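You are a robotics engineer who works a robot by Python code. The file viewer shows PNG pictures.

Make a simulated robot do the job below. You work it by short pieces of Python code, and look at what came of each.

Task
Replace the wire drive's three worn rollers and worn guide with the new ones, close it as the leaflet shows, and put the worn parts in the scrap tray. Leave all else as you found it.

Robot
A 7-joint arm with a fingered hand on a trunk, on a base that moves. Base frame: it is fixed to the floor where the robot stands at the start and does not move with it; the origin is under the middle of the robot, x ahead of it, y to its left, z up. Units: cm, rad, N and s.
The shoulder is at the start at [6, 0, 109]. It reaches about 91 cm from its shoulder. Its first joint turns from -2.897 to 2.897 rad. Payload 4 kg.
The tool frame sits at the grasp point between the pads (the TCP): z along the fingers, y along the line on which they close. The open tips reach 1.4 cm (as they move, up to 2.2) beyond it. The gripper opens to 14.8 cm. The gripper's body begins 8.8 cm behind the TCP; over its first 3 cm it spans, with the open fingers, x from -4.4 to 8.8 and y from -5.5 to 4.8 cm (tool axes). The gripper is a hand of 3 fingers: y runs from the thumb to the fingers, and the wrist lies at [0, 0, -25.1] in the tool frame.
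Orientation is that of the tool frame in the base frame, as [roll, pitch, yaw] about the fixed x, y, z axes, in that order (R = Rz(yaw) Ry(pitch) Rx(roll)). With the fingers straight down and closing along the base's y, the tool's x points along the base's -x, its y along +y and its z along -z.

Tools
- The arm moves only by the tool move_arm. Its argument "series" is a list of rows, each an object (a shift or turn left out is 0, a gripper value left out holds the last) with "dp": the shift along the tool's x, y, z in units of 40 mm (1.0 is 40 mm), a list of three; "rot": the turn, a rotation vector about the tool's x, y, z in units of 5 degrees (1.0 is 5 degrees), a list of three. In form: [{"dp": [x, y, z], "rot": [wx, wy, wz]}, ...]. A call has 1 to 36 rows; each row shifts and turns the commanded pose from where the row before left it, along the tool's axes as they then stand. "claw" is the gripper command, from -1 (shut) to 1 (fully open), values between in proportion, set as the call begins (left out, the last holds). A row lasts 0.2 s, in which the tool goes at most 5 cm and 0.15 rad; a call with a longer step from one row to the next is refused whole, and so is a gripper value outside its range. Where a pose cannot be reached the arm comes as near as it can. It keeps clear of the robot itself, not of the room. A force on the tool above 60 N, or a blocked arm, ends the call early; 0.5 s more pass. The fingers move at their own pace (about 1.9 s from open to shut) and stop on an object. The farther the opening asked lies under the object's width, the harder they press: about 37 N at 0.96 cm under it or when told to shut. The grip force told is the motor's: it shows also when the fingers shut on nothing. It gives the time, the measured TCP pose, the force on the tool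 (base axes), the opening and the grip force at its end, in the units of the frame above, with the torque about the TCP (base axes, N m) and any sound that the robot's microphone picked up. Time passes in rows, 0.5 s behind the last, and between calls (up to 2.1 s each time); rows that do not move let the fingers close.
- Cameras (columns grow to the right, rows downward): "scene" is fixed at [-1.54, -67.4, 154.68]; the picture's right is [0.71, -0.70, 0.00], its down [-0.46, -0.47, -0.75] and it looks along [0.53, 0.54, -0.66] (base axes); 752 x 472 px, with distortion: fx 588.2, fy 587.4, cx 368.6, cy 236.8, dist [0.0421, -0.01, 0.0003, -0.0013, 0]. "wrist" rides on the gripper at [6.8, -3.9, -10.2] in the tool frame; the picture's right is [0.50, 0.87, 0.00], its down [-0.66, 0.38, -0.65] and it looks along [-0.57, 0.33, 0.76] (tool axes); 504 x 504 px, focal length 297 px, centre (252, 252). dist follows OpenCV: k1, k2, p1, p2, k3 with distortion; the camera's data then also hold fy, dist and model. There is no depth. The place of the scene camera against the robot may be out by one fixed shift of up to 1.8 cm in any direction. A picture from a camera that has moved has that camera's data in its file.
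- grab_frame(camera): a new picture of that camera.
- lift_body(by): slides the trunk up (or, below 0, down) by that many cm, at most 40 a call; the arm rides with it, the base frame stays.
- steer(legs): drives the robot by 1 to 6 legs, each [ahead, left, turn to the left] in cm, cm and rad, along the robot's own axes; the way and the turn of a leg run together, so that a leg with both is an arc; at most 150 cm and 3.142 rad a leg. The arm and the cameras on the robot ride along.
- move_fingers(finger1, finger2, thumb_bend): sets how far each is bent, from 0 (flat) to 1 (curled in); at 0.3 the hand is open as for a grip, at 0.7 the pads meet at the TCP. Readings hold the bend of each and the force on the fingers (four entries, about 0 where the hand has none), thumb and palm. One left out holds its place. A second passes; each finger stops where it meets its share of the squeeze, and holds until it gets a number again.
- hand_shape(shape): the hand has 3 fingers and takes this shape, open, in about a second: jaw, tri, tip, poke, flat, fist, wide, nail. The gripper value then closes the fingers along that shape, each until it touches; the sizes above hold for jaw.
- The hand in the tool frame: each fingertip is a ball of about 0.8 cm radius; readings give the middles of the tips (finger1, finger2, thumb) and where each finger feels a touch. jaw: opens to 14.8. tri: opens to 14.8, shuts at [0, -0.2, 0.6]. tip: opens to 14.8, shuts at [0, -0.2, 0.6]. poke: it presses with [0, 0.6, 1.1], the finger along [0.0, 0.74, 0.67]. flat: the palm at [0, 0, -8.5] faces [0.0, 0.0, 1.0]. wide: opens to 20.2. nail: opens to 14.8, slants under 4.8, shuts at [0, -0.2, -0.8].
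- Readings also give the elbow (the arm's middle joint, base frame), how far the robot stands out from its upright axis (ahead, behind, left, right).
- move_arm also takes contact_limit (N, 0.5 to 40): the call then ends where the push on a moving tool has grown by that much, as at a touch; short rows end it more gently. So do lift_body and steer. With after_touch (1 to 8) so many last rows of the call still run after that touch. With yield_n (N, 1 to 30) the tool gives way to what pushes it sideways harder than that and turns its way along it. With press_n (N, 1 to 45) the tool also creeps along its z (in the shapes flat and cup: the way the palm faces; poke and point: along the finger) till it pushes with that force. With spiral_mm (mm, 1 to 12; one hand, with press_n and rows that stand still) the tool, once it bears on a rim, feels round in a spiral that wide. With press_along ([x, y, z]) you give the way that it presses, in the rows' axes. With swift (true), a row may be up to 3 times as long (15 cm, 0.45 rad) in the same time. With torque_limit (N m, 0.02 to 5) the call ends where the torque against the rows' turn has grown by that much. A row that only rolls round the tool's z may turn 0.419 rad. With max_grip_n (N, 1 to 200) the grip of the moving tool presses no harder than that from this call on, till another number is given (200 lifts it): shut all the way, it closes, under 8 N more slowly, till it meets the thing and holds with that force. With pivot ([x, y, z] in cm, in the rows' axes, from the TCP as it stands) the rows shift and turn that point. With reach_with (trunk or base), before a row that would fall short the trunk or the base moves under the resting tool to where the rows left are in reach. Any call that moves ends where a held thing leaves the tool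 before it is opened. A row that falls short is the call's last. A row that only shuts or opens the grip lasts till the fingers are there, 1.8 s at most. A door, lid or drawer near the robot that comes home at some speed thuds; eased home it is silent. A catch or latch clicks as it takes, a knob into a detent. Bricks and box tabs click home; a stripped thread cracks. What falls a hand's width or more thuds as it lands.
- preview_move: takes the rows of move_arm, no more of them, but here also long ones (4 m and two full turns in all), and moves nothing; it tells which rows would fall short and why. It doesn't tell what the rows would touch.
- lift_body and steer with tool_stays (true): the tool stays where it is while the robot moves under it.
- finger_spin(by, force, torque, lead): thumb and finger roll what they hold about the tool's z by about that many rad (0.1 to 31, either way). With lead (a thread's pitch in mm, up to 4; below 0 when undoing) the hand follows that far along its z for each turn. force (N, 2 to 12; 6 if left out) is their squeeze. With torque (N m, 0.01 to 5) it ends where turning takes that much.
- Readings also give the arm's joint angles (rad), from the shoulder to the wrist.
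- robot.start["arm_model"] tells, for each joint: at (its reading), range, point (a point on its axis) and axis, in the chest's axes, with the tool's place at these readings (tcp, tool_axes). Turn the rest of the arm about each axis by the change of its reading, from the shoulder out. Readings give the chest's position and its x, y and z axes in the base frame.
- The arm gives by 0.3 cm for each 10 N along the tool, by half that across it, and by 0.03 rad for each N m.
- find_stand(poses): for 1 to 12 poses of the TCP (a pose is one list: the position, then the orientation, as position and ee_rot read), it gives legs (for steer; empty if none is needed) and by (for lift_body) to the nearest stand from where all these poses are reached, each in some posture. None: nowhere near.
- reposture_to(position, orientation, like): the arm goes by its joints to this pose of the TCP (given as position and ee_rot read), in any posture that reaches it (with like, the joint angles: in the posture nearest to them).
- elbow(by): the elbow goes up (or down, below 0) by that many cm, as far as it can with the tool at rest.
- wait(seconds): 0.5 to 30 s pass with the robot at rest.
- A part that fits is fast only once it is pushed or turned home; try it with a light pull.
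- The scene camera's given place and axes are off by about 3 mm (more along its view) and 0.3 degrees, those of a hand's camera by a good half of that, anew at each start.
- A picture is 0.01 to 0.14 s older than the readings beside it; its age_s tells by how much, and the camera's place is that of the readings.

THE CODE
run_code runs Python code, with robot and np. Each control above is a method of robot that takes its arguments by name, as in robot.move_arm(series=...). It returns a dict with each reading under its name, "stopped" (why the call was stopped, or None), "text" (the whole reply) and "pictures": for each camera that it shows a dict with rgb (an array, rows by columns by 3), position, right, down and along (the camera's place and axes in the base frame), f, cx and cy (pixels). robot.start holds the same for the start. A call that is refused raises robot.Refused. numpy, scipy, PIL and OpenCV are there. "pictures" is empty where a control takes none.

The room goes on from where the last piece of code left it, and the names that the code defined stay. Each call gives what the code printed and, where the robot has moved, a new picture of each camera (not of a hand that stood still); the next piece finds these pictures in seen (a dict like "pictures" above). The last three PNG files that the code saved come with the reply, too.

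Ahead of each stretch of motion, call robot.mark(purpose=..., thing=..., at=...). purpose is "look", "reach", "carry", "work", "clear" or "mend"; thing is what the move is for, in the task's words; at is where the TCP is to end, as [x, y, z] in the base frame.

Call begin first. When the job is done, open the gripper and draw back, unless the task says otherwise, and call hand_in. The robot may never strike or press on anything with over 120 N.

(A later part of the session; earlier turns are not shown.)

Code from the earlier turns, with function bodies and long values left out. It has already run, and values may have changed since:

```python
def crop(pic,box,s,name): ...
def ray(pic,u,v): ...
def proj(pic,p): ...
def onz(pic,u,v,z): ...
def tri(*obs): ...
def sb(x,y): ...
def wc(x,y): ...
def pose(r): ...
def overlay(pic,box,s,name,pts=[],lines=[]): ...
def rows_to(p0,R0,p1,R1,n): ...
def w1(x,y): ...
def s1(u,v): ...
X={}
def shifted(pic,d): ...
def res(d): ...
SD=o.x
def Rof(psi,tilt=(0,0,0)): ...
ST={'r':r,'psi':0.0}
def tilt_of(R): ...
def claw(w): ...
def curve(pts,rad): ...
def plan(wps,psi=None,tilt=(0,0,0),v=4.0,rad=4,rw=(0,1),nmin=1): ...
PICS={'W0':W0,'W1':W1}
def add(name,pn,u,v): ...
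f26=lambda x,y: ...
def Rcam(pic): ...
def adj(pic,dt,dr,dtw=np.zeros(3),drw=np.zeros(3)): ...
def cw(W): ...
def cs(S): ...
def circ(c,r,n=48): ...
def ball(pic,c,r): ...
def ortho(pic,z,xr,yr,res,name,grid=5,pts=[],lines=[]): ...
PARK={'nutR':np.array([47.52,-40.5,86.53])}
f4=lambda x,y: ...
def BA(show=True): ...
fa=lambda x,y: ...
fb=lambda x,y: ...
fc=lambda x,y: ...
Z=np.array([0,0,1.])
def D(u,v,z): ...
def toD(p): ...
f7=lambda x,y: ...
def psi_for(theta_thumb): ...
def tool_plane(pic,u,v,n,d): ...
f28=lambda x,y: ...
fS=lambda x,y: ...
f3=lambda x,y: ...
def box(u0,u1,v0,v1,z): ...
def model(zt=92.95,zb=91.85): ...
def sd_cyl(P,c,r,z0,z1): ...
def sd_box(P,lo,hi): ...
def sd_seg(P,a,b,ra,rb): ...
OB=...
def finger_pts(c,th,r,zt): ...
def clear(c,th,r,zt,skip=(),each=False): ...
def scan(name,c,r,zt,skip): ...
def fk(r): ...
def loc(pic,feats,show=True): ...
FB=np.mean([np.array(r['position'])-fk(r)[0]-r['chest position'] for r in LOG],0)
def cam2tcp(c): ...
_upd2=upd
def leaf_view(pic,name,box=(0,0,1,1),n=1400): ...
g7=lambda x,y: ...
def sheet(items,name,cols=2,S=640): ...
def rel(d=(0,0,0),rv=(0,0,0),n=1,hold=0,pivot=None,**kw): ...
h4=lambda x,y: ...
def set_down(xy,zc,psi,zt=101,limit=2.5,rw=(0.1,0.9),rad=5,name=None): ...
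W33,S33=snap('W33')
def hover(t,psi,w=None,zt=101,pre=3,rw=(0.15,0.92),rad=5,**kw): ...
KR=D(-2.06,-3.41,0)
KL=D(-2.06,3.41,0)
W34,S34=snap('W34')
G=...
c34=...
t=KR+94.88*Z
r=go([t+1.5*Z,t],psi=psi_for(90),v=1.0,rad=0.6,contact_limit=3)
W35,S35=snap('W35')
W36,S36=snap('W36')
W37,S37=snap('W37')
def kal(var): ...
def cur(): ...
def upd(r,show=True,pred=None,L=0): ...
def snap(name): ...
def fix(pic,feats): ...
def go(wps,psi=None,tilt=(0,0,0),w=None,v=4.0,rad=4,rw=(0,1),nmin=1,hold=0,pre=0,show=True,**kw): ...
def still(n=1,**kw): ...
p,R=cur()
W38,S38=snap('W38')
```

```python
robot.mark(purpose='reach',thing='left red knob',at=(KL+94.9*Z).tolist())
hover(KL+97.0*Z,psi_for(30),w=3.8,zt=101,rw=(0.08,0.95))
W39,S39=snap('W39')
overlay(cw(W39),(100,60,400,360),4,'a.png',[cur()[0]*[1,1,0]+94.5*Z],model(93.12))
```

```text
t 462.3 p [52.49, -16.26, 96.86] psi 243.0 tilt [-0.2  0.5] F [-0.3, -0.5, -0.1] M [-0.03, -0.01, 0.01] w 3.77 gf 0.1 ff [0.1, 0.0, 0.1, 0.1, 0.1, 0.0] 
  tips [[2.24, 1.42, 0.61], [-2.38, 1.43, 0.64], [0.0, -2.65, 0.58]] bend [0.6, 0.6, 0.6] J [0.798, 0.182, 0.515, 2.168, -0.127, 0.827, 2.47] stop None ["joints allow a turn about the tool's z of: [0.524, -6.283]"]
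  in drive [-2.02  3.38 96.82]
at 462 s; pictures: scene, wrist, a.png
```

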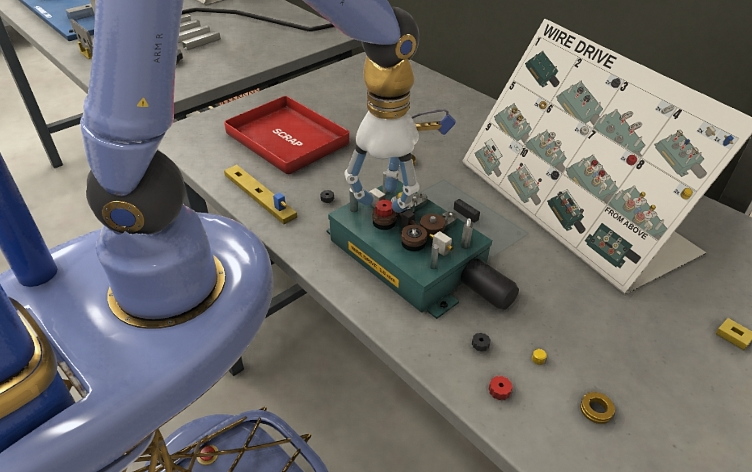

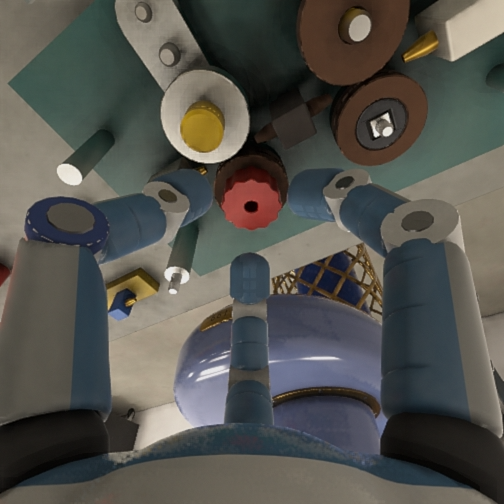

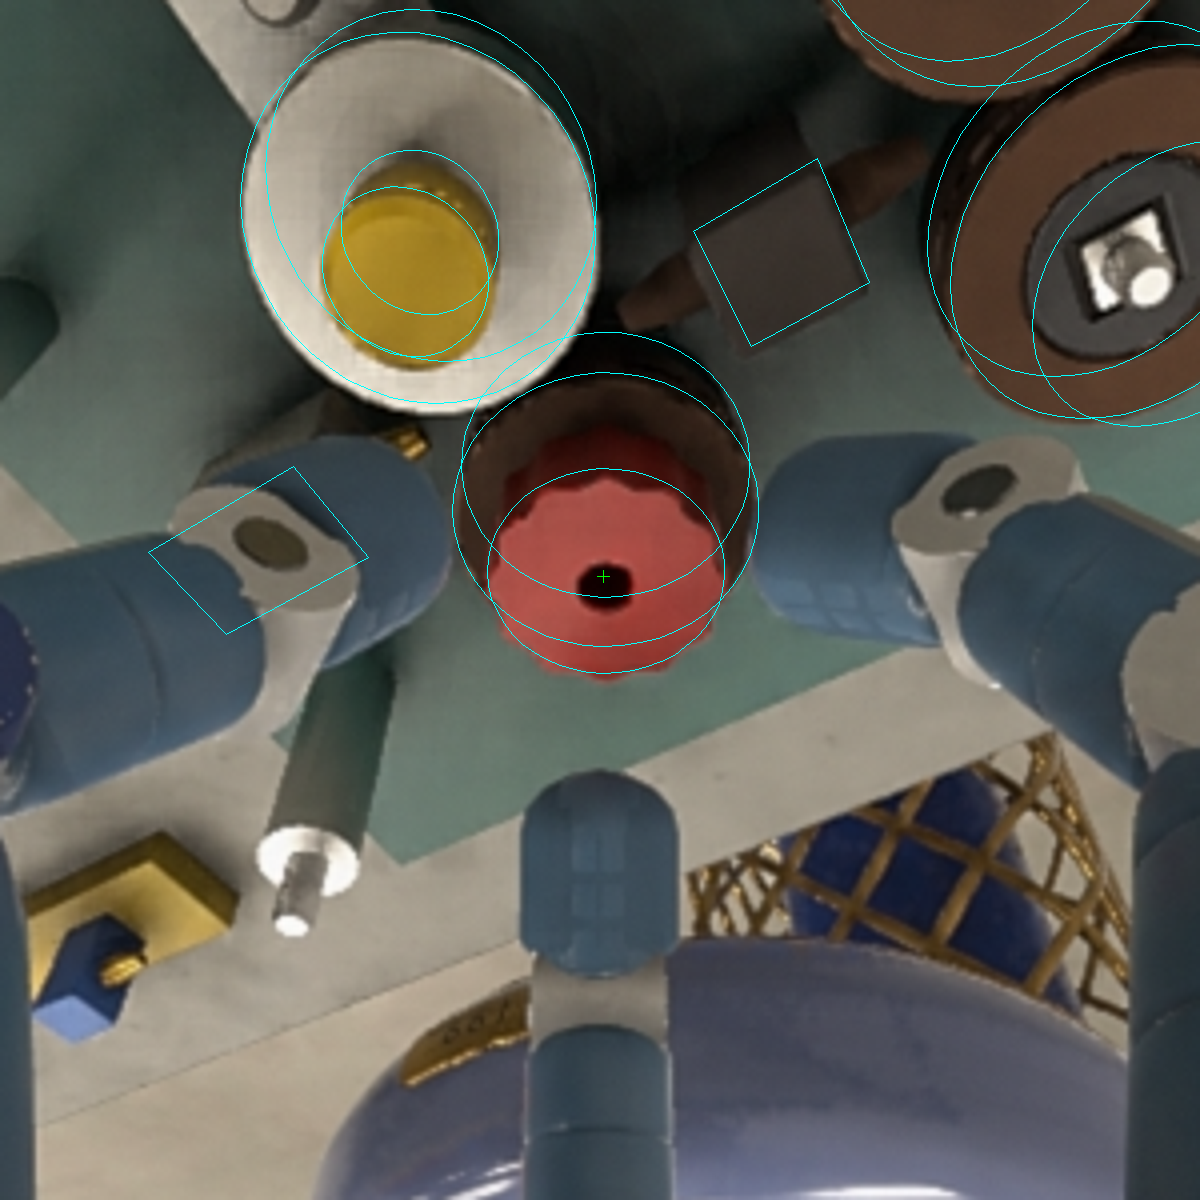

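```python
c39=fix(W39,[(X['kL'],h4(605,586)),(G['gFL'],h4(690,238)),(G['gFR'],h4(817,163)),(G['gNR'],h4(869,288)),(G['gNL'],h4(747,357)),(G['postL'],h4(309,861)),(X['cNL'],h4(403,864)),(X['postFL'],(69.5,173)),(X['cFL'],(8.5,81.5))])
print('knob',toD(onz(c39,*h4(605,586),94.52)),'capL',toD(onz(c39,*h4(405,283),94.42)),'studR',toD(onz(c39,*h4(1151,286),93.8)))
def roll_rows(deg,n=None):
    a=np.radians(abs(deg));n=n or int(np.ceil(a/0.40))+2
    while True:
        w=np.minimum(1,np.minimum(np.arange(n)+1,n-np.arange(n))/2.5);w=w/w.sum()*a
        if w.max()<=0.41: break
        n+=1
    return [{'rot':[0,0,float(np.sign(deg)*np.degrees(x)/5)]} for x in w]
def zrows(dz,n): return [{'dp':[0,0,-dz/n/4]}]*n
STILL={'dp':[0,0,0]}
t=D(-2.08,3.41,94.88)
r=go([t+1.2*Z,t],psi=psi_for(30),v=1.0,rad=0.5,contact_limit=3)
if r['stopped'] is None:
    robot.mark(purpose='work',thing='undo left red knob',at=(t+0.6*Z).tolist())
    still(5,claw=claw(2.05),max_grip_n=12)
    W40,S40=snap('W40')
    upd(robot.move_arm(series=roll_rows(-300),torque_limit=0.45),True,ST['c'])
W41,S41=snap('W41')
overlay(cw(W40),(130,120,380,370),4,'a.png');overlay(cw(W41),(130,120,380,370),4,'b.png')
```

```text
loc [ 0.05 -0.05 -0.02] [-0.   -0.16 -0.05] res [ 0.1 -0.4  0.5  0.3 -0.4  0.8 -0.3  0.2  0.7 -0.9  0.2  0.   0.2 -0.5
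 -0.4 -0.2 -0.3  0.1]
tcp in drive [-1.93  3.48 96.8 ] was [-2.01  3.44 96.82] aim [-1.96  3.47 96.84]
knob [-2.0761844   3.42495243 94.52      ] capL [ 2.0657378   3.40425785 94.42      ] studR [-2.1524661  -3.39483999 93.8       ]
t 463.5 p [52.43, -16.34, 94.81] psi 243.1 tilt [-0.1 -0.2] F [-0.6, -0.4, 0.2] M [0.01, 0.03, 0.01] w 3.77 gf 0.0 ff [0.1, 0.1, 0.0, 0.1, 0.0, 0.0] 
  tips [[2.24, 1.42, 0.61], [-2.38, 1.43, 0.64], [0.0, -2.65, 0.58]] bend [0.6, 0.6, 0.6] J [0.785, 0.213, 0.499, 2.203, -0.15, 0.75, 2.485] stop None ["joints allow a turn about the tool's z of: [0.524, -6.283]"]
  in drive [-2.06  3.29 94.82]
t 465.9 p [52.43, -16.35, 94.8] psi 243.1 tilt [-0.1 -0.2] F [1.3, 1.6, 0.1] M [0.01, -0.05, -0.01] w 2.53 gf 12.0 ff [8.0, 10.1, 0.0, 0.1, 10.9, 0.0] 
  tips [[1.78, 0.88, 0.54], [-1.77, 1.0, 0.47], [-0.03, -1.9, 0.62]] bend [0.64, 0.63, 0.64] J [0.787, 0.213, 0.499, 2.203, -0.148, 0.75, 2.484] stop None ['mean force: [0.83, 0.16, 0.06]', 'touch: [[1.19, 0.84, 0.51], [-1.31, 0.86, 0.52], [-0.12, -1.38, 0.61]]', "joints allow a turn about the tool's z of: [0.524, -6.283]"]
t 469.5 p [52.51, -16.2, 94.97] psi -56.9 tilt [ 0.  -0.3] F [2.7, 2.5, -0.2] M [0.02, 0.01, -0.04] w 2.38 gf 12.2 ff [10.3, 8.8, 0.0, 0.0, 11.1, 0.1] 
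  tips [[1.8, 1.02, 0.64], [-1.62, 1.02, 0.54], [-0.04, -1.81, 0.54]] bend [0.64, 0.64, 0.64] J [1.499, 0.799, 1.529, 2.204, -0.927, 1.115, -2.028] stop None ['touch: [[1.29, 0.73, 0.56], [-1.12, 0.72, 0.53], [0.04, -1.34, 0.58]]', "joints allow a turn about the tool's z of: [5.76, -1.222]"]
at 469 s; pictures: scene, wrist, a.png, b.png
```

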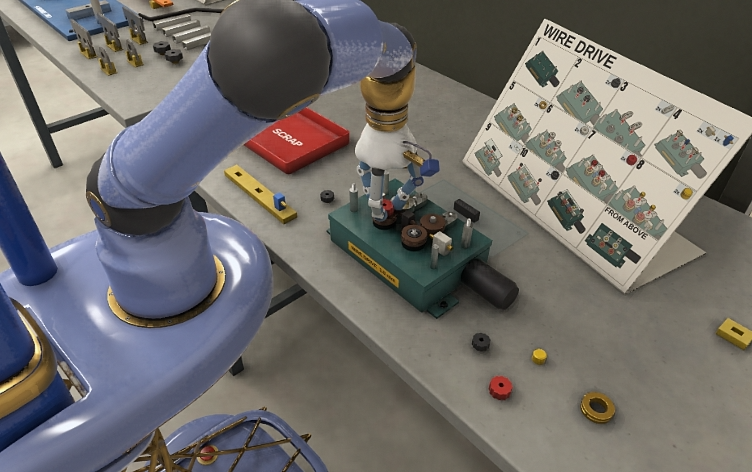

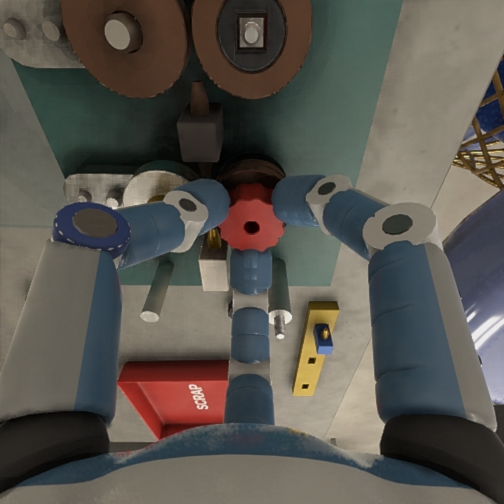

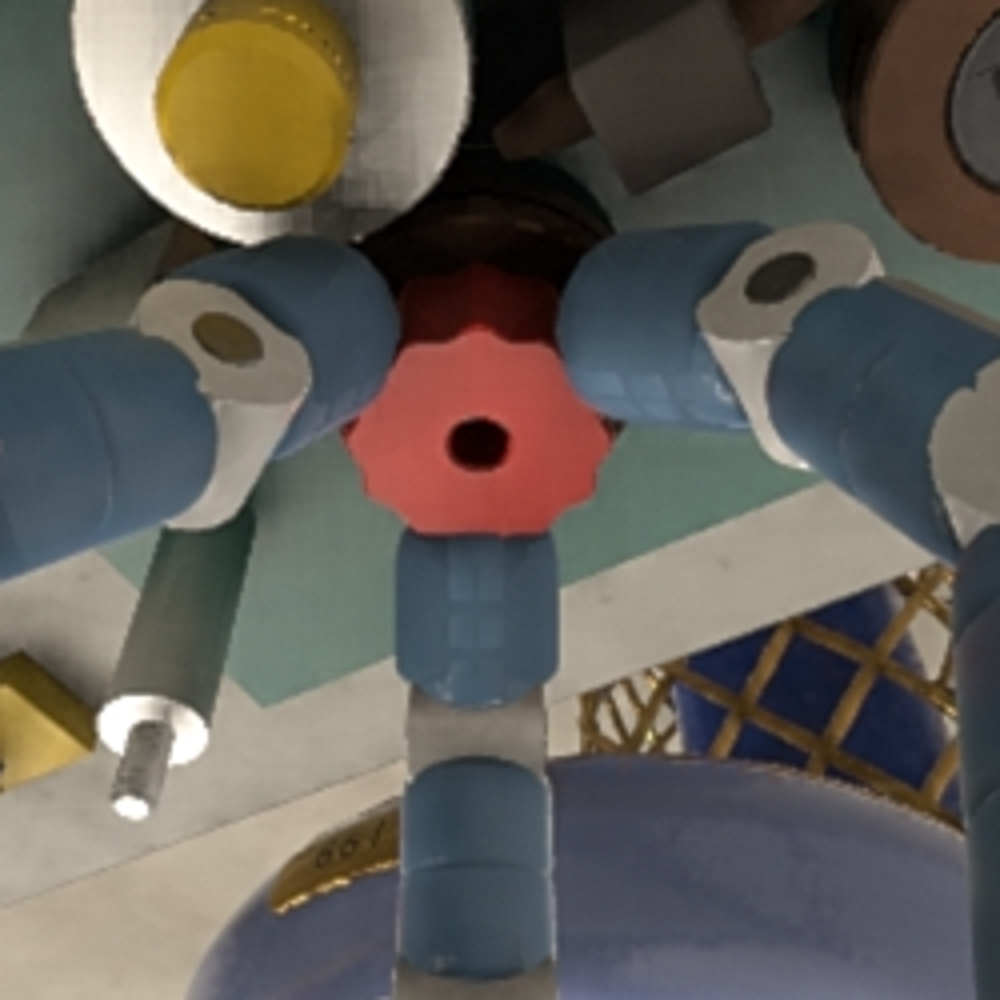

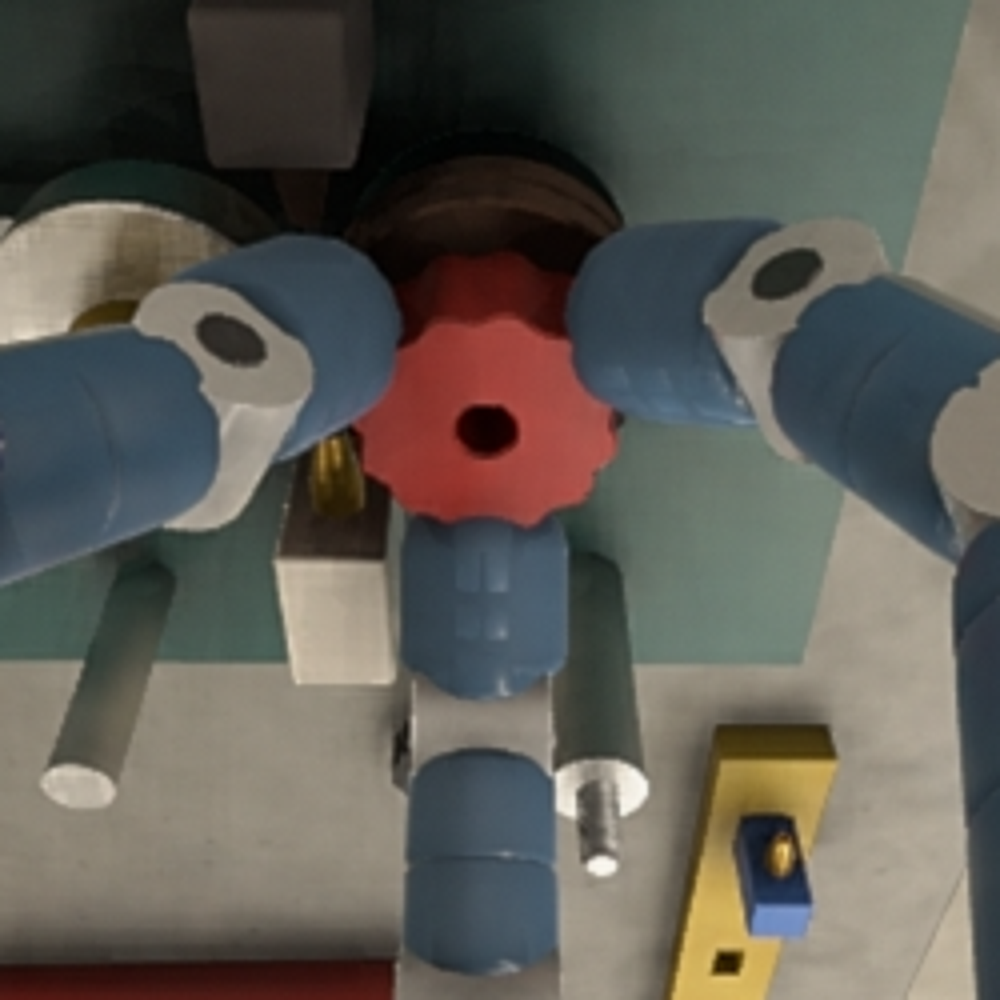

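```python
def swing_back(deg,dz,up=1.2,w=3.7):
    rows=[STILL]*2+zrows(up,2)+roll_rows(deg)+zrows(-up+dz,3)
    return upd(robot.move_arm(series=rows,claw=claw(w)),False,ST['c']+dz*Z)
def brief(r): print('t',r['t'],toD(ST['p']).round(2),'psi %.0f'%ST['psi'],'F',r['force'],'Mz',r['moment'][2],'w',r['gripper_width'],'ff',r['finger forces'],r['stopped'],[l for l in r['text'].split('\n') if 'heard' in l])
for i in range(4):
    r=swing_back(300,0.083);brief(r)
    if r['stopped'] or np.linalg.norm(r['force'])>3 or max(r['finger forces'])>1: break
    r=upd(robot.move_arm(series=[STILL]*5+roll_rows(-300 if i<3 else -335),claw=claw(2.05),torque_limit=0.45),False,ST['c']);brief(r)
    if r['stopped']: break
else:
    p,R=cur();r=go(p+0.8*Z,v=0.3,contact_limit=4)
W42,S42=snap('W42')
overlay(cw(W42),(130,120,380,370),4,'a.png');crop(S42,(345,165,425,245),12,'b.png')
```

```text
t 475.3 [-2.06  3.33 95.08] psi 243 F [0.6, 0.2, 0.1] Mz -0.01 w 3.69 ff [0.0, 0.1, 0.0, 0.0, 0.0, 0.1] None []
t 480.6 [-2.11  3.36 95.08] psi -57 F [-0.8, 1.1, 1.6] Mz -0.04 w 2.55 ff [7.5, 8.6, 0.0, 0.0, 7.7, 0.0] None []
t 486.5 [-2.1   3.33 95.08] psi 243 F [-0.4, 0.4, -0.3] Mz -0.01 w 3.77 ff [0.0, 0.0, 0.1, 0.0, 0.0, 0.1] None []
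t 491.8 [-2.18  3.36 95.27] psi -57 F [-0.8, 1.2, 1.5] Mz -0.04 w 2.63 ff [7.3, 7.9, 0.0, 0.1, 7.3, 0.0] None []
t 497.6 [-2.12  3.34 95.12] psi 243 F [0.2, -0.3, 0.4] Mz 0.0 w 3.75 ff [0.0, 0.1, 0.0, 0.0, 0.0, 0.1] None []
t 503.7 [-2.16  3.37 95.13] psi -57 F [-1.6, 1.7, 1.8] Mz -0.02 w 2.82 ff [6.1, 7.3, 0.1, 0.0, 5.7, 0.0] None []
t 509.4 [-2.12  3.31 95.18] psi 243 F [0.3, 0.4, 0.0] Mz 0.04 w 3.69 ff [0.1, 0.0, 0.0, 0.0, 0.0, 0.1] None []
t 514.9 [-2.26  3.33 95.3 ] psi -92 F [0.2, 1.6, 1.3] Mz -0.01 w 2.55 ff [9.3, 11.4, 0.0, 0.0, 10.9, 0.0] None []
t 515.9 p [52.44, -16.54, 95.88] psi -91.5 tilt [-0.3 -0. ] F [0.2, 0.0, -0.5] M [0.01, 0.0, 0.07] w 2.67 gf 8.7 ff [6.6, 7.4, 0.0, 0.1, 7.4, 0.0] 
  tips [[1.68, 0.91, 0.53], [-1.62, 0.96, 0.58], [-0.01, -2.02, 0.45]] bend [0.64, 0.64, 0.63] J [1.492, 1.089, 1.71, 2.189, -1.101, 1.405, -2.478] stop None ['touch: [[1.25, 0.64, 0.52], [-1.21, 0.75, 0.57], [0.02, -1.34, 0.42]]', "joints allow a turn about the tool's z of: [6.283, -0.698]"]
  in drive [-2.12  3.17 95.89]
at 516 s; pictures: scene, wrist, a.png, b.png
```

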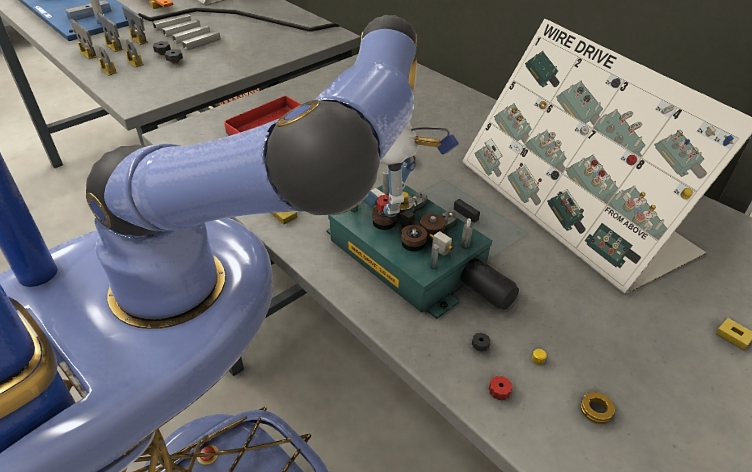

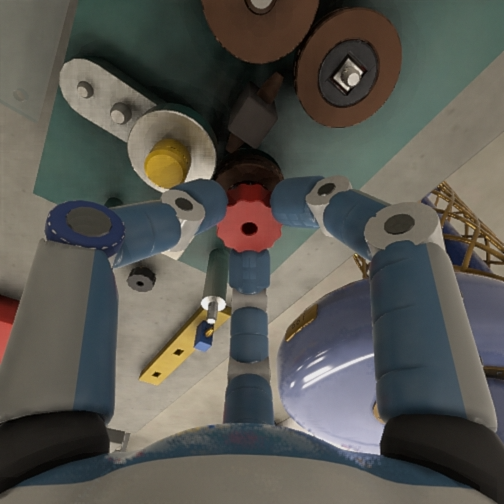

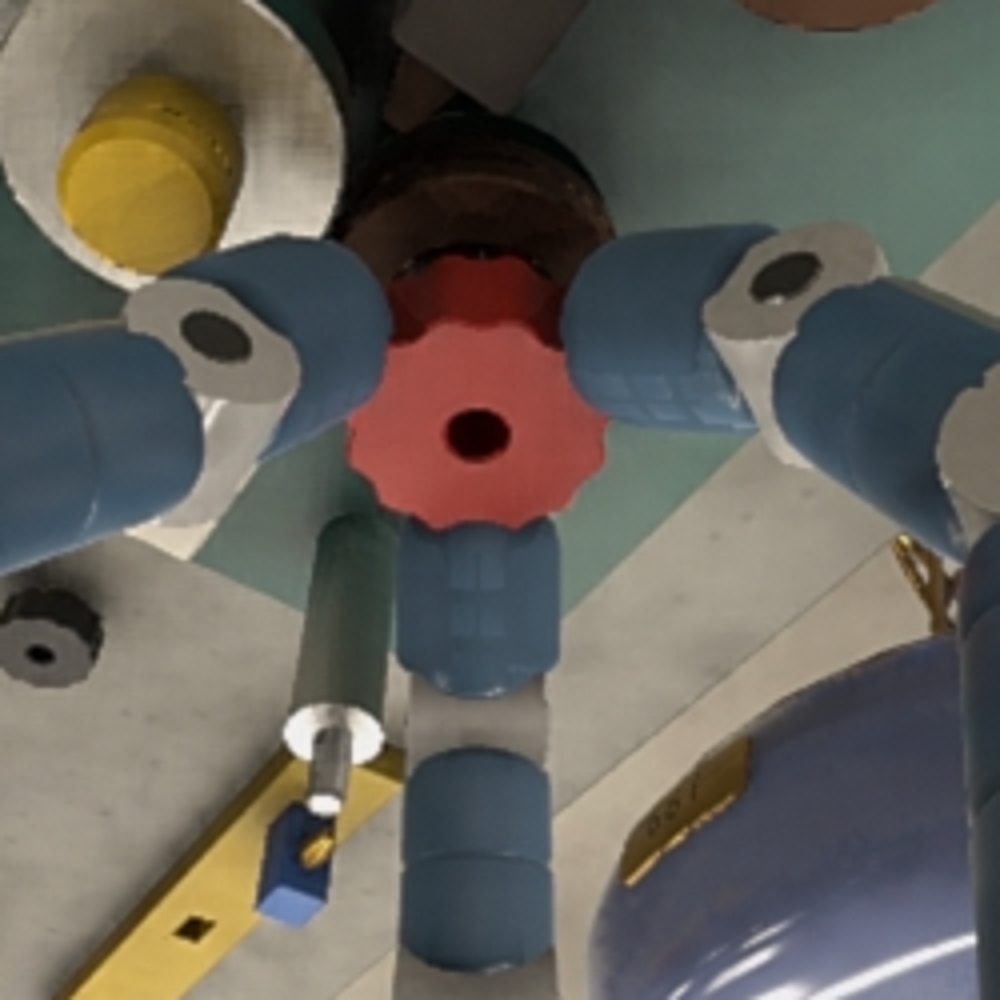

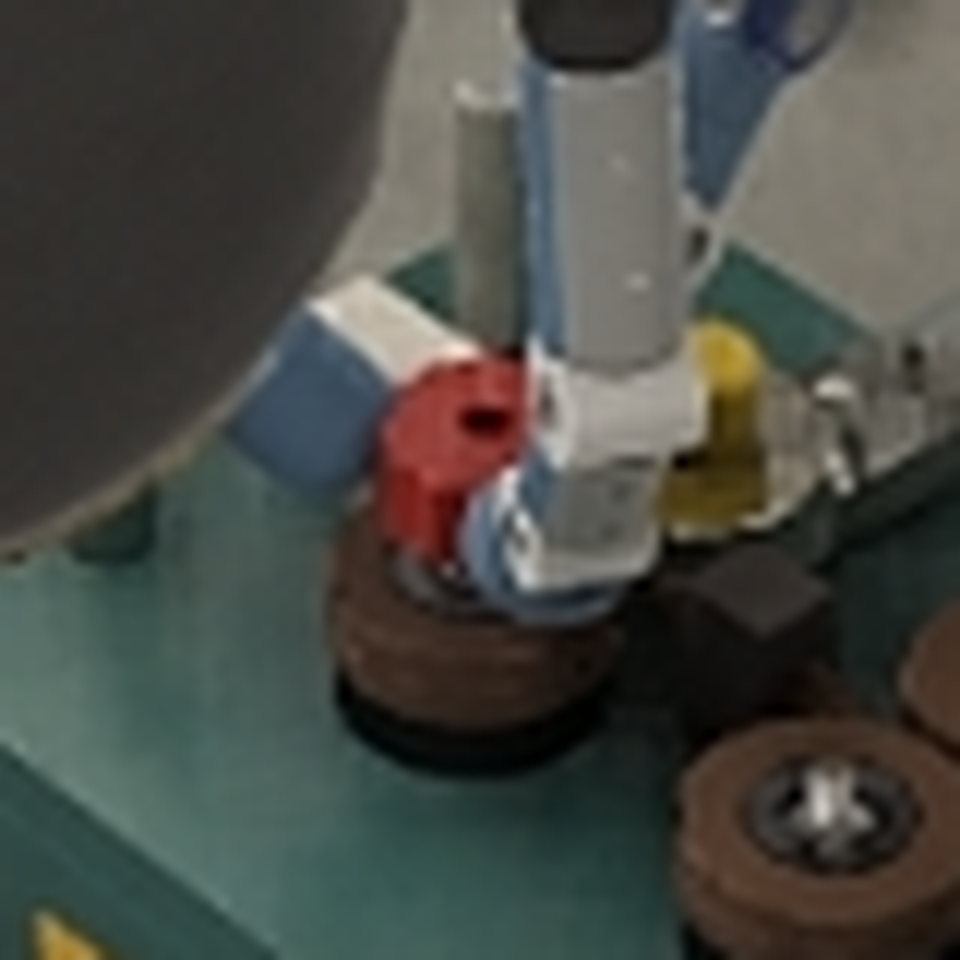

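```python
robot.mark(purpose='carry',thing='left red knob to the table',at=[62,2,86.6])
p,R=cur()
go([[p[0],p[1],100.5],[62,2,100],[62,2,87.5]],psi=60,rad=4.5,rw=(0.05,0.95),claw=-1,max_grip_n=12)
p,R=cur();go([p[0],p[1],86.0],v=0.3,contact_limit=2.5);PARK['knobL']=cur()[0]
W43,S43=snap('W43')
for s,n in ((1,'L'),(-1,'R')):
    OB['drive'+n]=lambda P,s=s:sd_cyl(P,[-2.08,s*3.41],2.0,91.85,93.12)
    OB['press'+n]=lambda P,s=s:sd_cyl(P,[2.06,s*3.41],2.0,91.85,93.12)
    OB['axle'+n]=lambda P,s=s:sd_cyl(P,[2.06,s*3.41],.5,91,93.85)
def fpts(c,th,r,zt):
    e=np.array([np.cos(np.radians(th)),np.sin(np.radians(th)),0]);b=np.array([c[0],c[1],zt])+r*e
    sl=np.radians(np.interp(r,[0.8,2,3,5.5],[42,35,28,15]))
    j=b+2.1*(np.sin(sl)*e+np.cos(sl)*Z);m=j+3.45*(np.sin(sl+.05)*e+np.cos(sl+.05)*Z);t=np.linspace(0,1,7)[:,None]
    return np.r_[b+t*(j-b),j+t*(m-j),[b-0.65*Z]],np.r_[np.interp(t[:,0],[0,.3,1],[.85,.95,1.0]),np.full(7,1.0),.3]
def clr(c,th,rs,zt,skip):
    pp=[fpts(c,th+120*k,rs[k],zt) for k in range(3)];Pn=np.concatenate([a for a,b in pp]);rad=np.concatenate([b for a,b in pp])
    return min((round(float((f(Pn)-rad).min()),2),n) for n,f in OB.items() if n not in skip)
def grip(cen,off,th,rho):
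    """TCP at cen+off; returns radial places of thumb, next, next (ccw), contact angles, friction angles"""
    s=[];ca=[];fa=[]
    for k in range(3):
        e=np.array([np.cos(np.radians(th+120*k)),np.sin(np.radians(th+120*k))]);b=off@e;disc=b*b-off@off+rho**2
        if disc<0: return None
        x=-b+np.sqrt(disc);q=off+x*e;s.append(x);ca.append(np.degrees(np.arctan2(q[1],q[0]))%360);fa.append(np.degrees(np.arccos(np.clip(q@e/rho,-1,1))))
    return np.array(s),np.array(ca),np.array(fa)
def search(name,cen,skip,zt=92.9):
    out=[]
    for th in range(0,120,5):
        for ox in np.arange(-2.4,2.41,.15):
            for oy in np.arange(-2.4,2.41,.15):
                off=np.array([ox,oy]);g=grip(cen,off,th,2.62)
                if g is None or g[0].min()<0.75 or g[2].max()>52: continue
                ca=np.sort(g[1]);gap=np.diff(np.r_[ca,ca[0]+360]).max()
                if gap>195: continue
                go_=grip(cen,off,th,3.05)
                c=clr(np.array(cen)+off,th,go_[0],zt,skip)
                if c[0]>-0.25: out.append((c[0],c[1],th,off.round(2),g[0].round(2),g[1].round(),g[2].round(),round(gap)))
    print(name)
    for lim in (32,38,45,52):
        for gl in (175,185,195):
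            o=[x for x in out if x[6].max()<=lim and x[7]<=gl]
            if o: print(lim,gl,max(o,key=lambda x:x[0]))
gone=('capR','knobR','knobL')
search('pressR',(2.06,-3.41),gone+('pressR',))
search('driveL',(-2.08,3.41),gone+('pressR','driveL','hubL'))
search('driveR',(-2.08,-3.41),gone+('pressR','driveR','hubR'))
```

```text
t 520.7 p [61.85, 1.98, 87.53] psi 59.7 tilt [-0.1  0.2] F [-0.1, -0.1, -0.3] M [0.01, -0.01, -0.01] w 2.67 gf 8.2 ff [6.6, 7.3, 0.0, 0.0, 7.3, 0.1] 
  tips [[1.68, 0.91, 0.53], [-1.65, 0.91, 0.58], [-0.01, -2.02, 0.45]] bend [0.64, 0.64, 0.63] J [0.497, 0.717, 0.855, 1.948, -0.738, 0.829, 0.243] stop None ['touch: [[1.21, 0.61, 0.52], [-1.2, 0.63, 0.51], [0.02, -1.4, 0.51]]', "joints allow a turn about the tool's z of: [4.189, -3.491]"]
  in drive [ 6.31 22.15 87.52]
t 522.4 p [61.98, 1.89, 86.65] psi 59.6 tilt [ 0.3 -0.2] F [-0.3, 0.7, 0.2] M [-0.03, 0.0, -0.03] w 2.73 gf 9.8 ff [7.3, 8.0, 0.0, 0.0, 7.8, 0.1] 
  tips [[1.68, 0.91, 0.53], [-1.68, 0.98, 0.54], [0.02, -1.9, 0.45]] bend [0.64, 0.64, 0.63] J [0.501, 0.74, 0.855, 1.957, -0.775, 0.806, 0.267] stop stopped in row 6: the force on the tool changed by as much as was asked; the commanded pose now lies on the row's line, as far along as the tool got ['touch: [[1.18, 0.73, 0.54], [-1.23, 0.78, 0.57], [0.01, -1.43, 0.49]]', "joints allow a turn about the tool's z of: [4.189, -3.491]", "stopped in row 6: the force on the tool changed by as much as was asked; the commanded pose now lies on the row's line, as far along as the tool got"]
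  in drive [ 6.42 22.09 86.62]
pressR
38 185 (-0.16, 'whiteR', 115, array([ 1.35, -0.75]), array([3.71, 2.28, 1.13]), array([ 95., 271., 341.]), array([20., 36., 14.]), 176)
38 195 (-0.16, 'whiteR', 115, array([ 1.35, -0.75]), array([3.71, 2.28, 1.13]), array([ 95., 271., 341.]), array([20., 36., 14.]), 176)
45 185 (-0.07, 'guide', 115, array([ 1.5, -0.9]), array([3.88, 2.08, 0.93]), array([ 93., 277., 338.]), array([22., 42., 17.]), 184)
45 195 (-0.05, 'armR', 5, array([1.65, 0.9 ]), array([0.79, 2.05, 3.88]), array([ 22.,  80., 270.]), array([17., 45., 25.]), 191)
52 185 (-0.07, 'guide', 115, array([ 1.5, -0.9]), array([3.88, 2.08, 0.93]), array([ 93., 277., 338.]), array([22., 42., 17.]), 184)
52 195 (-0.03, 'guide', 10, array([1.5, 1.2]), array([0.77, 1.83, 4.06]), array([ 31.,  83., 272.]), array([21., 47., 22.]), 190)
driveL
32 175 (-0.2, 'whiteL', 60, array([-1.35, -0.  ]), array([3.02, 1.27, 3.02]), array([ 87., 180., 273.]), array([27.,  0., 27.]), 173)
32 185 (-0.07, 'whiteL', 60, array([-1.5, -0. ]), array([3.03, 1.12, 3.03]), array([ 90., 180., 270.]), array([30.,  0., 30.]), 179)
32 195 (-0.07, 'whiteL', 60, array([-1.5, -0. ]), array([3.03, 1.12, 3.03]), array([ 90., 180., 270.]), array([30.,  0., 30.]), 179)
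38 175 (-0.2, 'whiteL', 60, array([-1.35, -0.  ]), array([3.02, 1.27, 3.02]), array([ 87., 180., 273.]), array([27.,  0., 27.]), 173)
38 185 (-0.07, 'whiteL', 60, array([-1.5, -0. ]), array([3.03, 1.12, 3.03]), array([ 90., 180., 270.]), array([30.,  0., 30.]), 179)
38 195 (0.22, 'whiteL', 60, array([-1.8, -0. ]), array([3.01, 0.82, 3.01]), array([ 97., 180., 263.]), array([37.,  0., 37.]), 193)
45 175 (-0.2, 'whiteL', 60, array([-1.35, -0.  ]), array([3.02, 1.27, 3.02]), array([ 87., 180., 273.]), array([27.,  0., 27.]), 173)
45 185 (0.0, 'guide', 55, array([-1.5 ,  0.75]), array([2.27, 0.99, 3.72]), array([ 94., 161., 272.]), array([39., 14., 23.]), 183)
45 195 (0.22, 'whiteL', 60, array([-1.8, -0. ]), array([3.01, 0.82, 3.01]), array([ 97., 180., 263.]), array([37.,  0., 37.]), 193)
52 175 (-0.2, 'whiteL', 60, array([-1.35, -0.  ]), array([3.02, 1.27, 3.02]), array([ 87., 180., 273.]), array([27.,  0., 27.]), 173)
52 185 (0.0, 'guide', 55, array([-1.5 ,  0.75]), array([2.27, 0.99, 3.72]), array([ 94., 161., 272.]), array([39., 14., 23.]), 183)
52 195 (0.22, 'whiteL', 60, array([-1.8, -0. ]), array([3.01, 0.82, 3.01]), array([ 97., 180., 263.]), array([37.,  0., 37.]), 193)
driveR
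32 175 (0.09, 'guide', 35, array([-0.3, -1.2]), array([3.43, 2.56, 1.42]), array([ 17., 183., 266.]), array([18., 28.,  9.]), 166)
32 185 (0.09, 'guide', 35, array([-0.3, -1.2]), array([3.43, 2.56, 1.42]), array([ 17., 183., 266.]), array([18., 28.,  9.]), 166)
32 195 (0.09, 'guide', 35, array([-0.3, -1.2]), array([3.43, 2.56, 1.42]), array([ 17., 183., 266.]), array([18., 28.,  9.]), 166)
38 175 (0.09, 'guide', 35, array([-0.3, -1.2]), array([3.43, 2.56, 1.42]), array([ 17., 183., 266.]), array([18., 28.,  9.]), 166)
38 185 (0.09, 'guide', 35, array([-0.3, -1.2]), array([3.43, 2.56, 1.42]), array([ 17., 183., 266.]), array([18., 28.,  9.]), 166)
38 195 (0.22, 'whiteR', 60, array([-1.8, -0. ]), array([3.01, 0.82, 3.01]), array([ 97., 180., 263.]), array([37.,  0., 37.]), 193)
45 175 (0.09, 'guide', 35, array([-0.3, -1.2]), array([3.43, 2.56, 1.42]), array([ 17., 183., 266.]), array([18., 28.,  9.]), 166)
45 185 (0.1, 'guide', 40, array([-0.3 , -1.65]), array([3.68, 2.32, 0.98]), array([ 16., 199., 267.]), array([24., 39., 13.]), 183)
45 195 (0.22, 'whiteR', 60, array([-1.8, -0. ]), array([3.01, 0.82, 3.01]), array([ 97., 180., 263.]), array([37.,  0., 37.]), 193)
52 175 (0.09, 'guide', 35, array([-0.3, -1.2]), array([3.43, 2.56, 1.42]), array([ 17., 183., 266.]), array([18., 28.,  9.]), 166)
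52 185 (0.1, 'guide', 40, array([-0.3 , -1.65]), array([3.68, 2.32, 0.98]), array([ 16., 199., 267.]), array([24., 39., 13.]), 183)
52 195 (0.22, 'whiteR', 60, array([-1.8, -0. ]), array([3.01, 0.82, 3.01]), array([ 97., 180., 263.]), array([37.,  0., 37.]), 193)
at 522 s; pictures: scene, wrist
```

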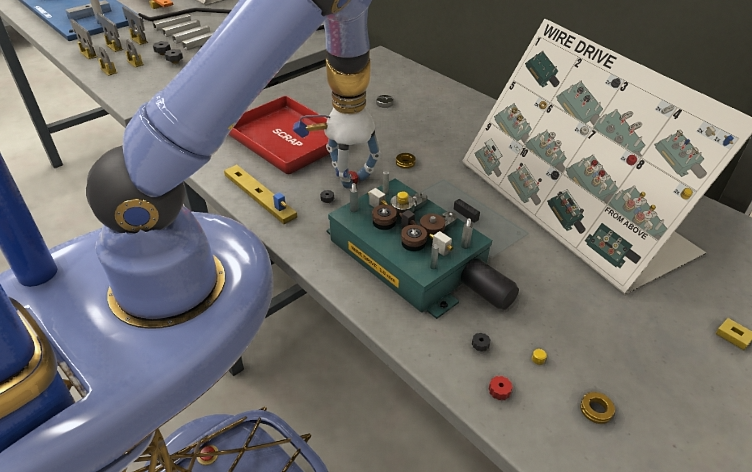

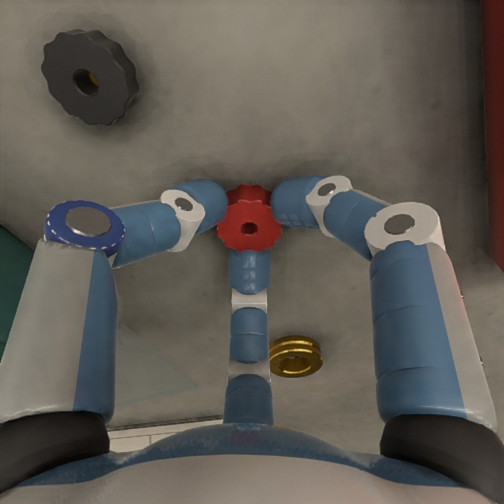

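```python
for off in (1.55,1.65,1.75):
  for r_ in (3.4,3.55): print(off,r_,clr((-2.08-off,-3.41),180,[r_]*3,92.9,gone+('driveR','hubR')),grip((0,0),np.array([-off,0]),180,2.8)[0].round(2))
t=D(-2.08-1.68,-3.41,96.2)
robot.mark(purpose='reach',thing='right worn drive roller',at=D(-3.76,-3.41,93.5).tolist())
hover(t,psi_for(180),w=5.35,zt=101)
W44,S44=snap('W44')
def tipsw(): 
    p,R=ST['p'],ST['R'];return np.array(ST['r']['fingertips'])@R.T+p
overlay(cw(W44),(50,30,450,380),3.4,'a.png',[],model(93.12)+[circ([*q[:2],92.9],.85) for q in tipsw()])
```

```text
1.55 3.4 (0.03, 'whiteR') [1.25 3.23 3.23]
1.55 3.55 (-0.04, 'whiteR') [1.25 3.23 3.23]
1.65 3.4 (0.12, 'whiteR') [1.15 3.23 3.23]
1.65 3.55 (0.06, 'whiteR') [1.15 3.23 3.23]
1.75 3.4 (0.22, 'whiteR') [1.05 3.23 3.23]
1.75 3.55 (0.16, 'whiteR') [1.05 3.23 3.23]
t 527.1 p [50.36, -22.77, 96.19] psi 92.9 tilt [-0.1  0.3] F [-0.1, -0.7, -0.4] M [-0.01, 0.0, 0.02] w 5.16 gf 0.1 ff [0.0, 0.1, 0.1, 0.0, 0.0, 0.0] 
  tips [[3.04, 1.7, 0.67], [-3.04, 1.86, 0.61], [-0.02, -3.37, 0.6]] bend [0.56, 0.55, 0.57] J [1.379, 0.307, 0.97, 2.154, -0.342, 0.845, -0.147] stop None ["joints allow a turn about the tool's z of: [3.316, -3.665]"]
  in drive [-3.83 -3.22 96.17]
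at 527 s; pictures: scene, wrist, a.png
```

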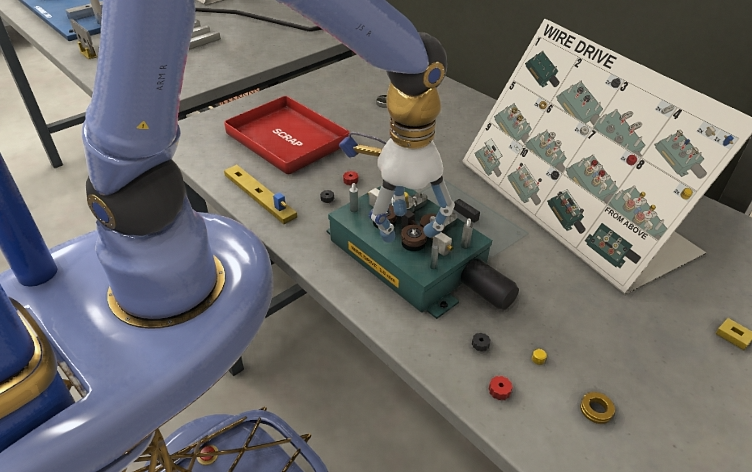

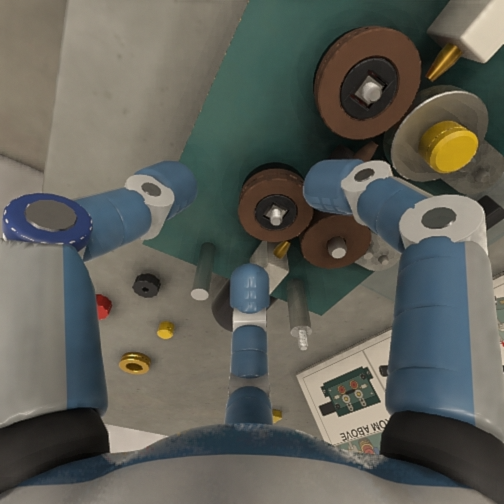

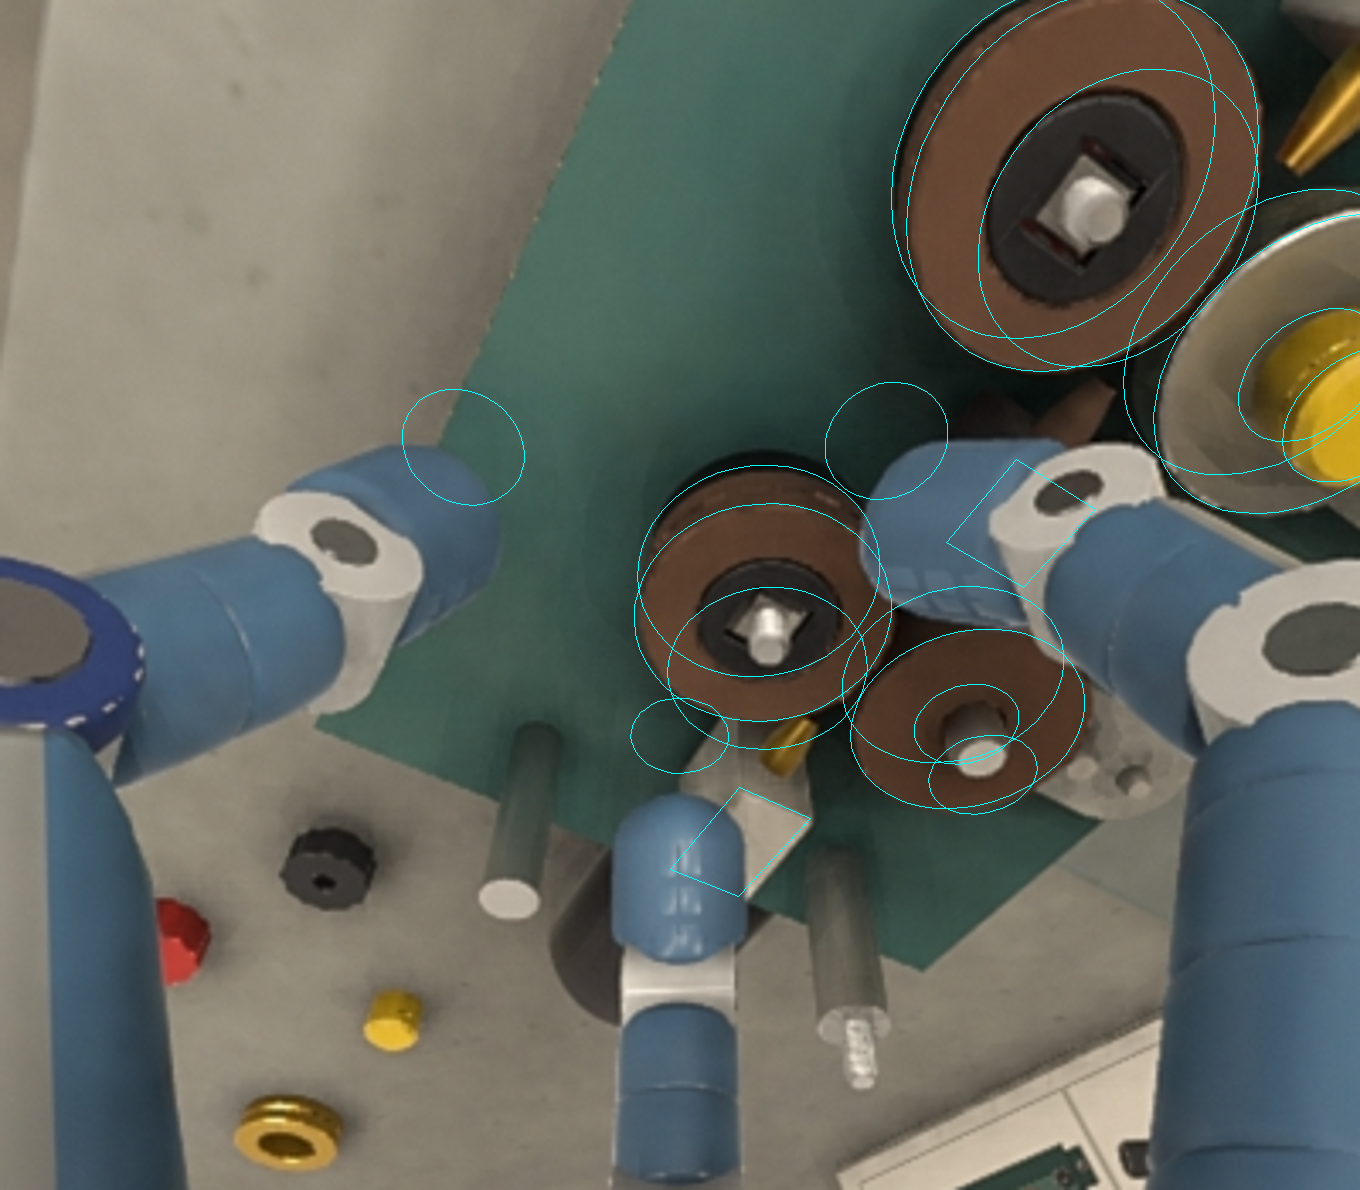

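```python
k34=lambda x,y:(50+x/3.4-.5,30+y/3.4-.5)
c44=fix(W44,[(X['postNR'],k34(509,898)),(X['cNR'],k34(315,728)),(X['cFR'],k34(924,970)),(G['postR'],k34(854,1025)),(X['studR'],k34(861,1080)),(X['wLnoz'],k34(1290,165)),(X['wRFi'],k34(811,819))])
X['sR'],e=tri((c44,*k34(768,651)),(c39,*h4(1151,286)));print(toD(X['sR']),e);print(toD(onz(c44,*k34(1104,221),X['sR'][2])))
t=D(-2.08-1.68,-3.41,93.5)
r=go([t+1.9*Z,t],psi=psi_for(180),v=0.7,rad=0.5,contact_limit=2.5)
W45,S45=snap('W45')
overlay(cw(W45),(130,120,380,370),4,'a.png')
if r['stopped'] is None and max(r['finger forces'])<2:
    still(9,claw=-1,max_grip_n=9)
W46,S46=snap('W46')
overlay(cw(W46),(130,120,380,370),4,'b.png')
```

```text
loc [-0.02  0.01 -0.06] [ 0.05  0.06 -0.27] res [-0.7 -0.2 -0.8 -0.6 -0.2  0.1 -0.2  0.1  1.1 -1.   0.   0.5  0.9  0.5]
tcp in drive [-3.72 -3.21 96.18] was [-3.78 -3.22 96.2 ] aim [-3.73 -3.25 96.18]
[-2.08153605 -3.35531378 93.93      ] [0.01, 0.01]
[-2.00660715  3.42208711 93.93      ]
t 528.7 p [50.37, -22.97, 93.62] psi 93.4 tilt [0.1 0.4] F [0.0, 0.3, 0.1] M [0.02, 0.0, -0.02] w 5.16 gf 0.0 ff [0.0, 0.1, 0.0, 0.0, 0.1, 0.0] 
  tips [[3.04, 1.7, 0.67], [-2.97, 1.6, 0.63], [-0.02, -3.37, 0.6]] bend [0.56, 0.55, 0.57] J [1.316, 0.367, 0.906, 2.178, -0.415, 0.78, -0.079] stop None ["joints allow a turn about the tool's z of: [3.491, -3.665]"]
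  in drive [-3.8 -3.4 93.6]
t 532.2 p [50.09, -23.02, 93.48] psi 93.4 tilt [0.1 0.4] F [-3.4, 1.1, -0.5] M [0.02, 0.05, 0.01] w 2.03 gf 9.5 ff [6.7, 6.6, 0.0, 0.0, 6.2, 0.1] 
  tips [[2.32, 1.09, 0.5], [-2.4, 1.11, 0.51], [0.01, -0.63, 0.53]] bend [0.61, 0.6, 0.7] J [1.319, 0.365, 0.906, 2.182, -0.415, 0.778, -0.08] stop None ['mean force: [-1.73, 0.36, 0.17]', 'touch: [[1.82, 1.24, 0.5], [-1.82, 1.41, 0.47], [-0.08, -0.09, 0.5]]', "joints allow a turn about the tool's z of: [3.491, -3.665]"]
at 532 s; pictures: scene, wrist, a.png, b.png
```

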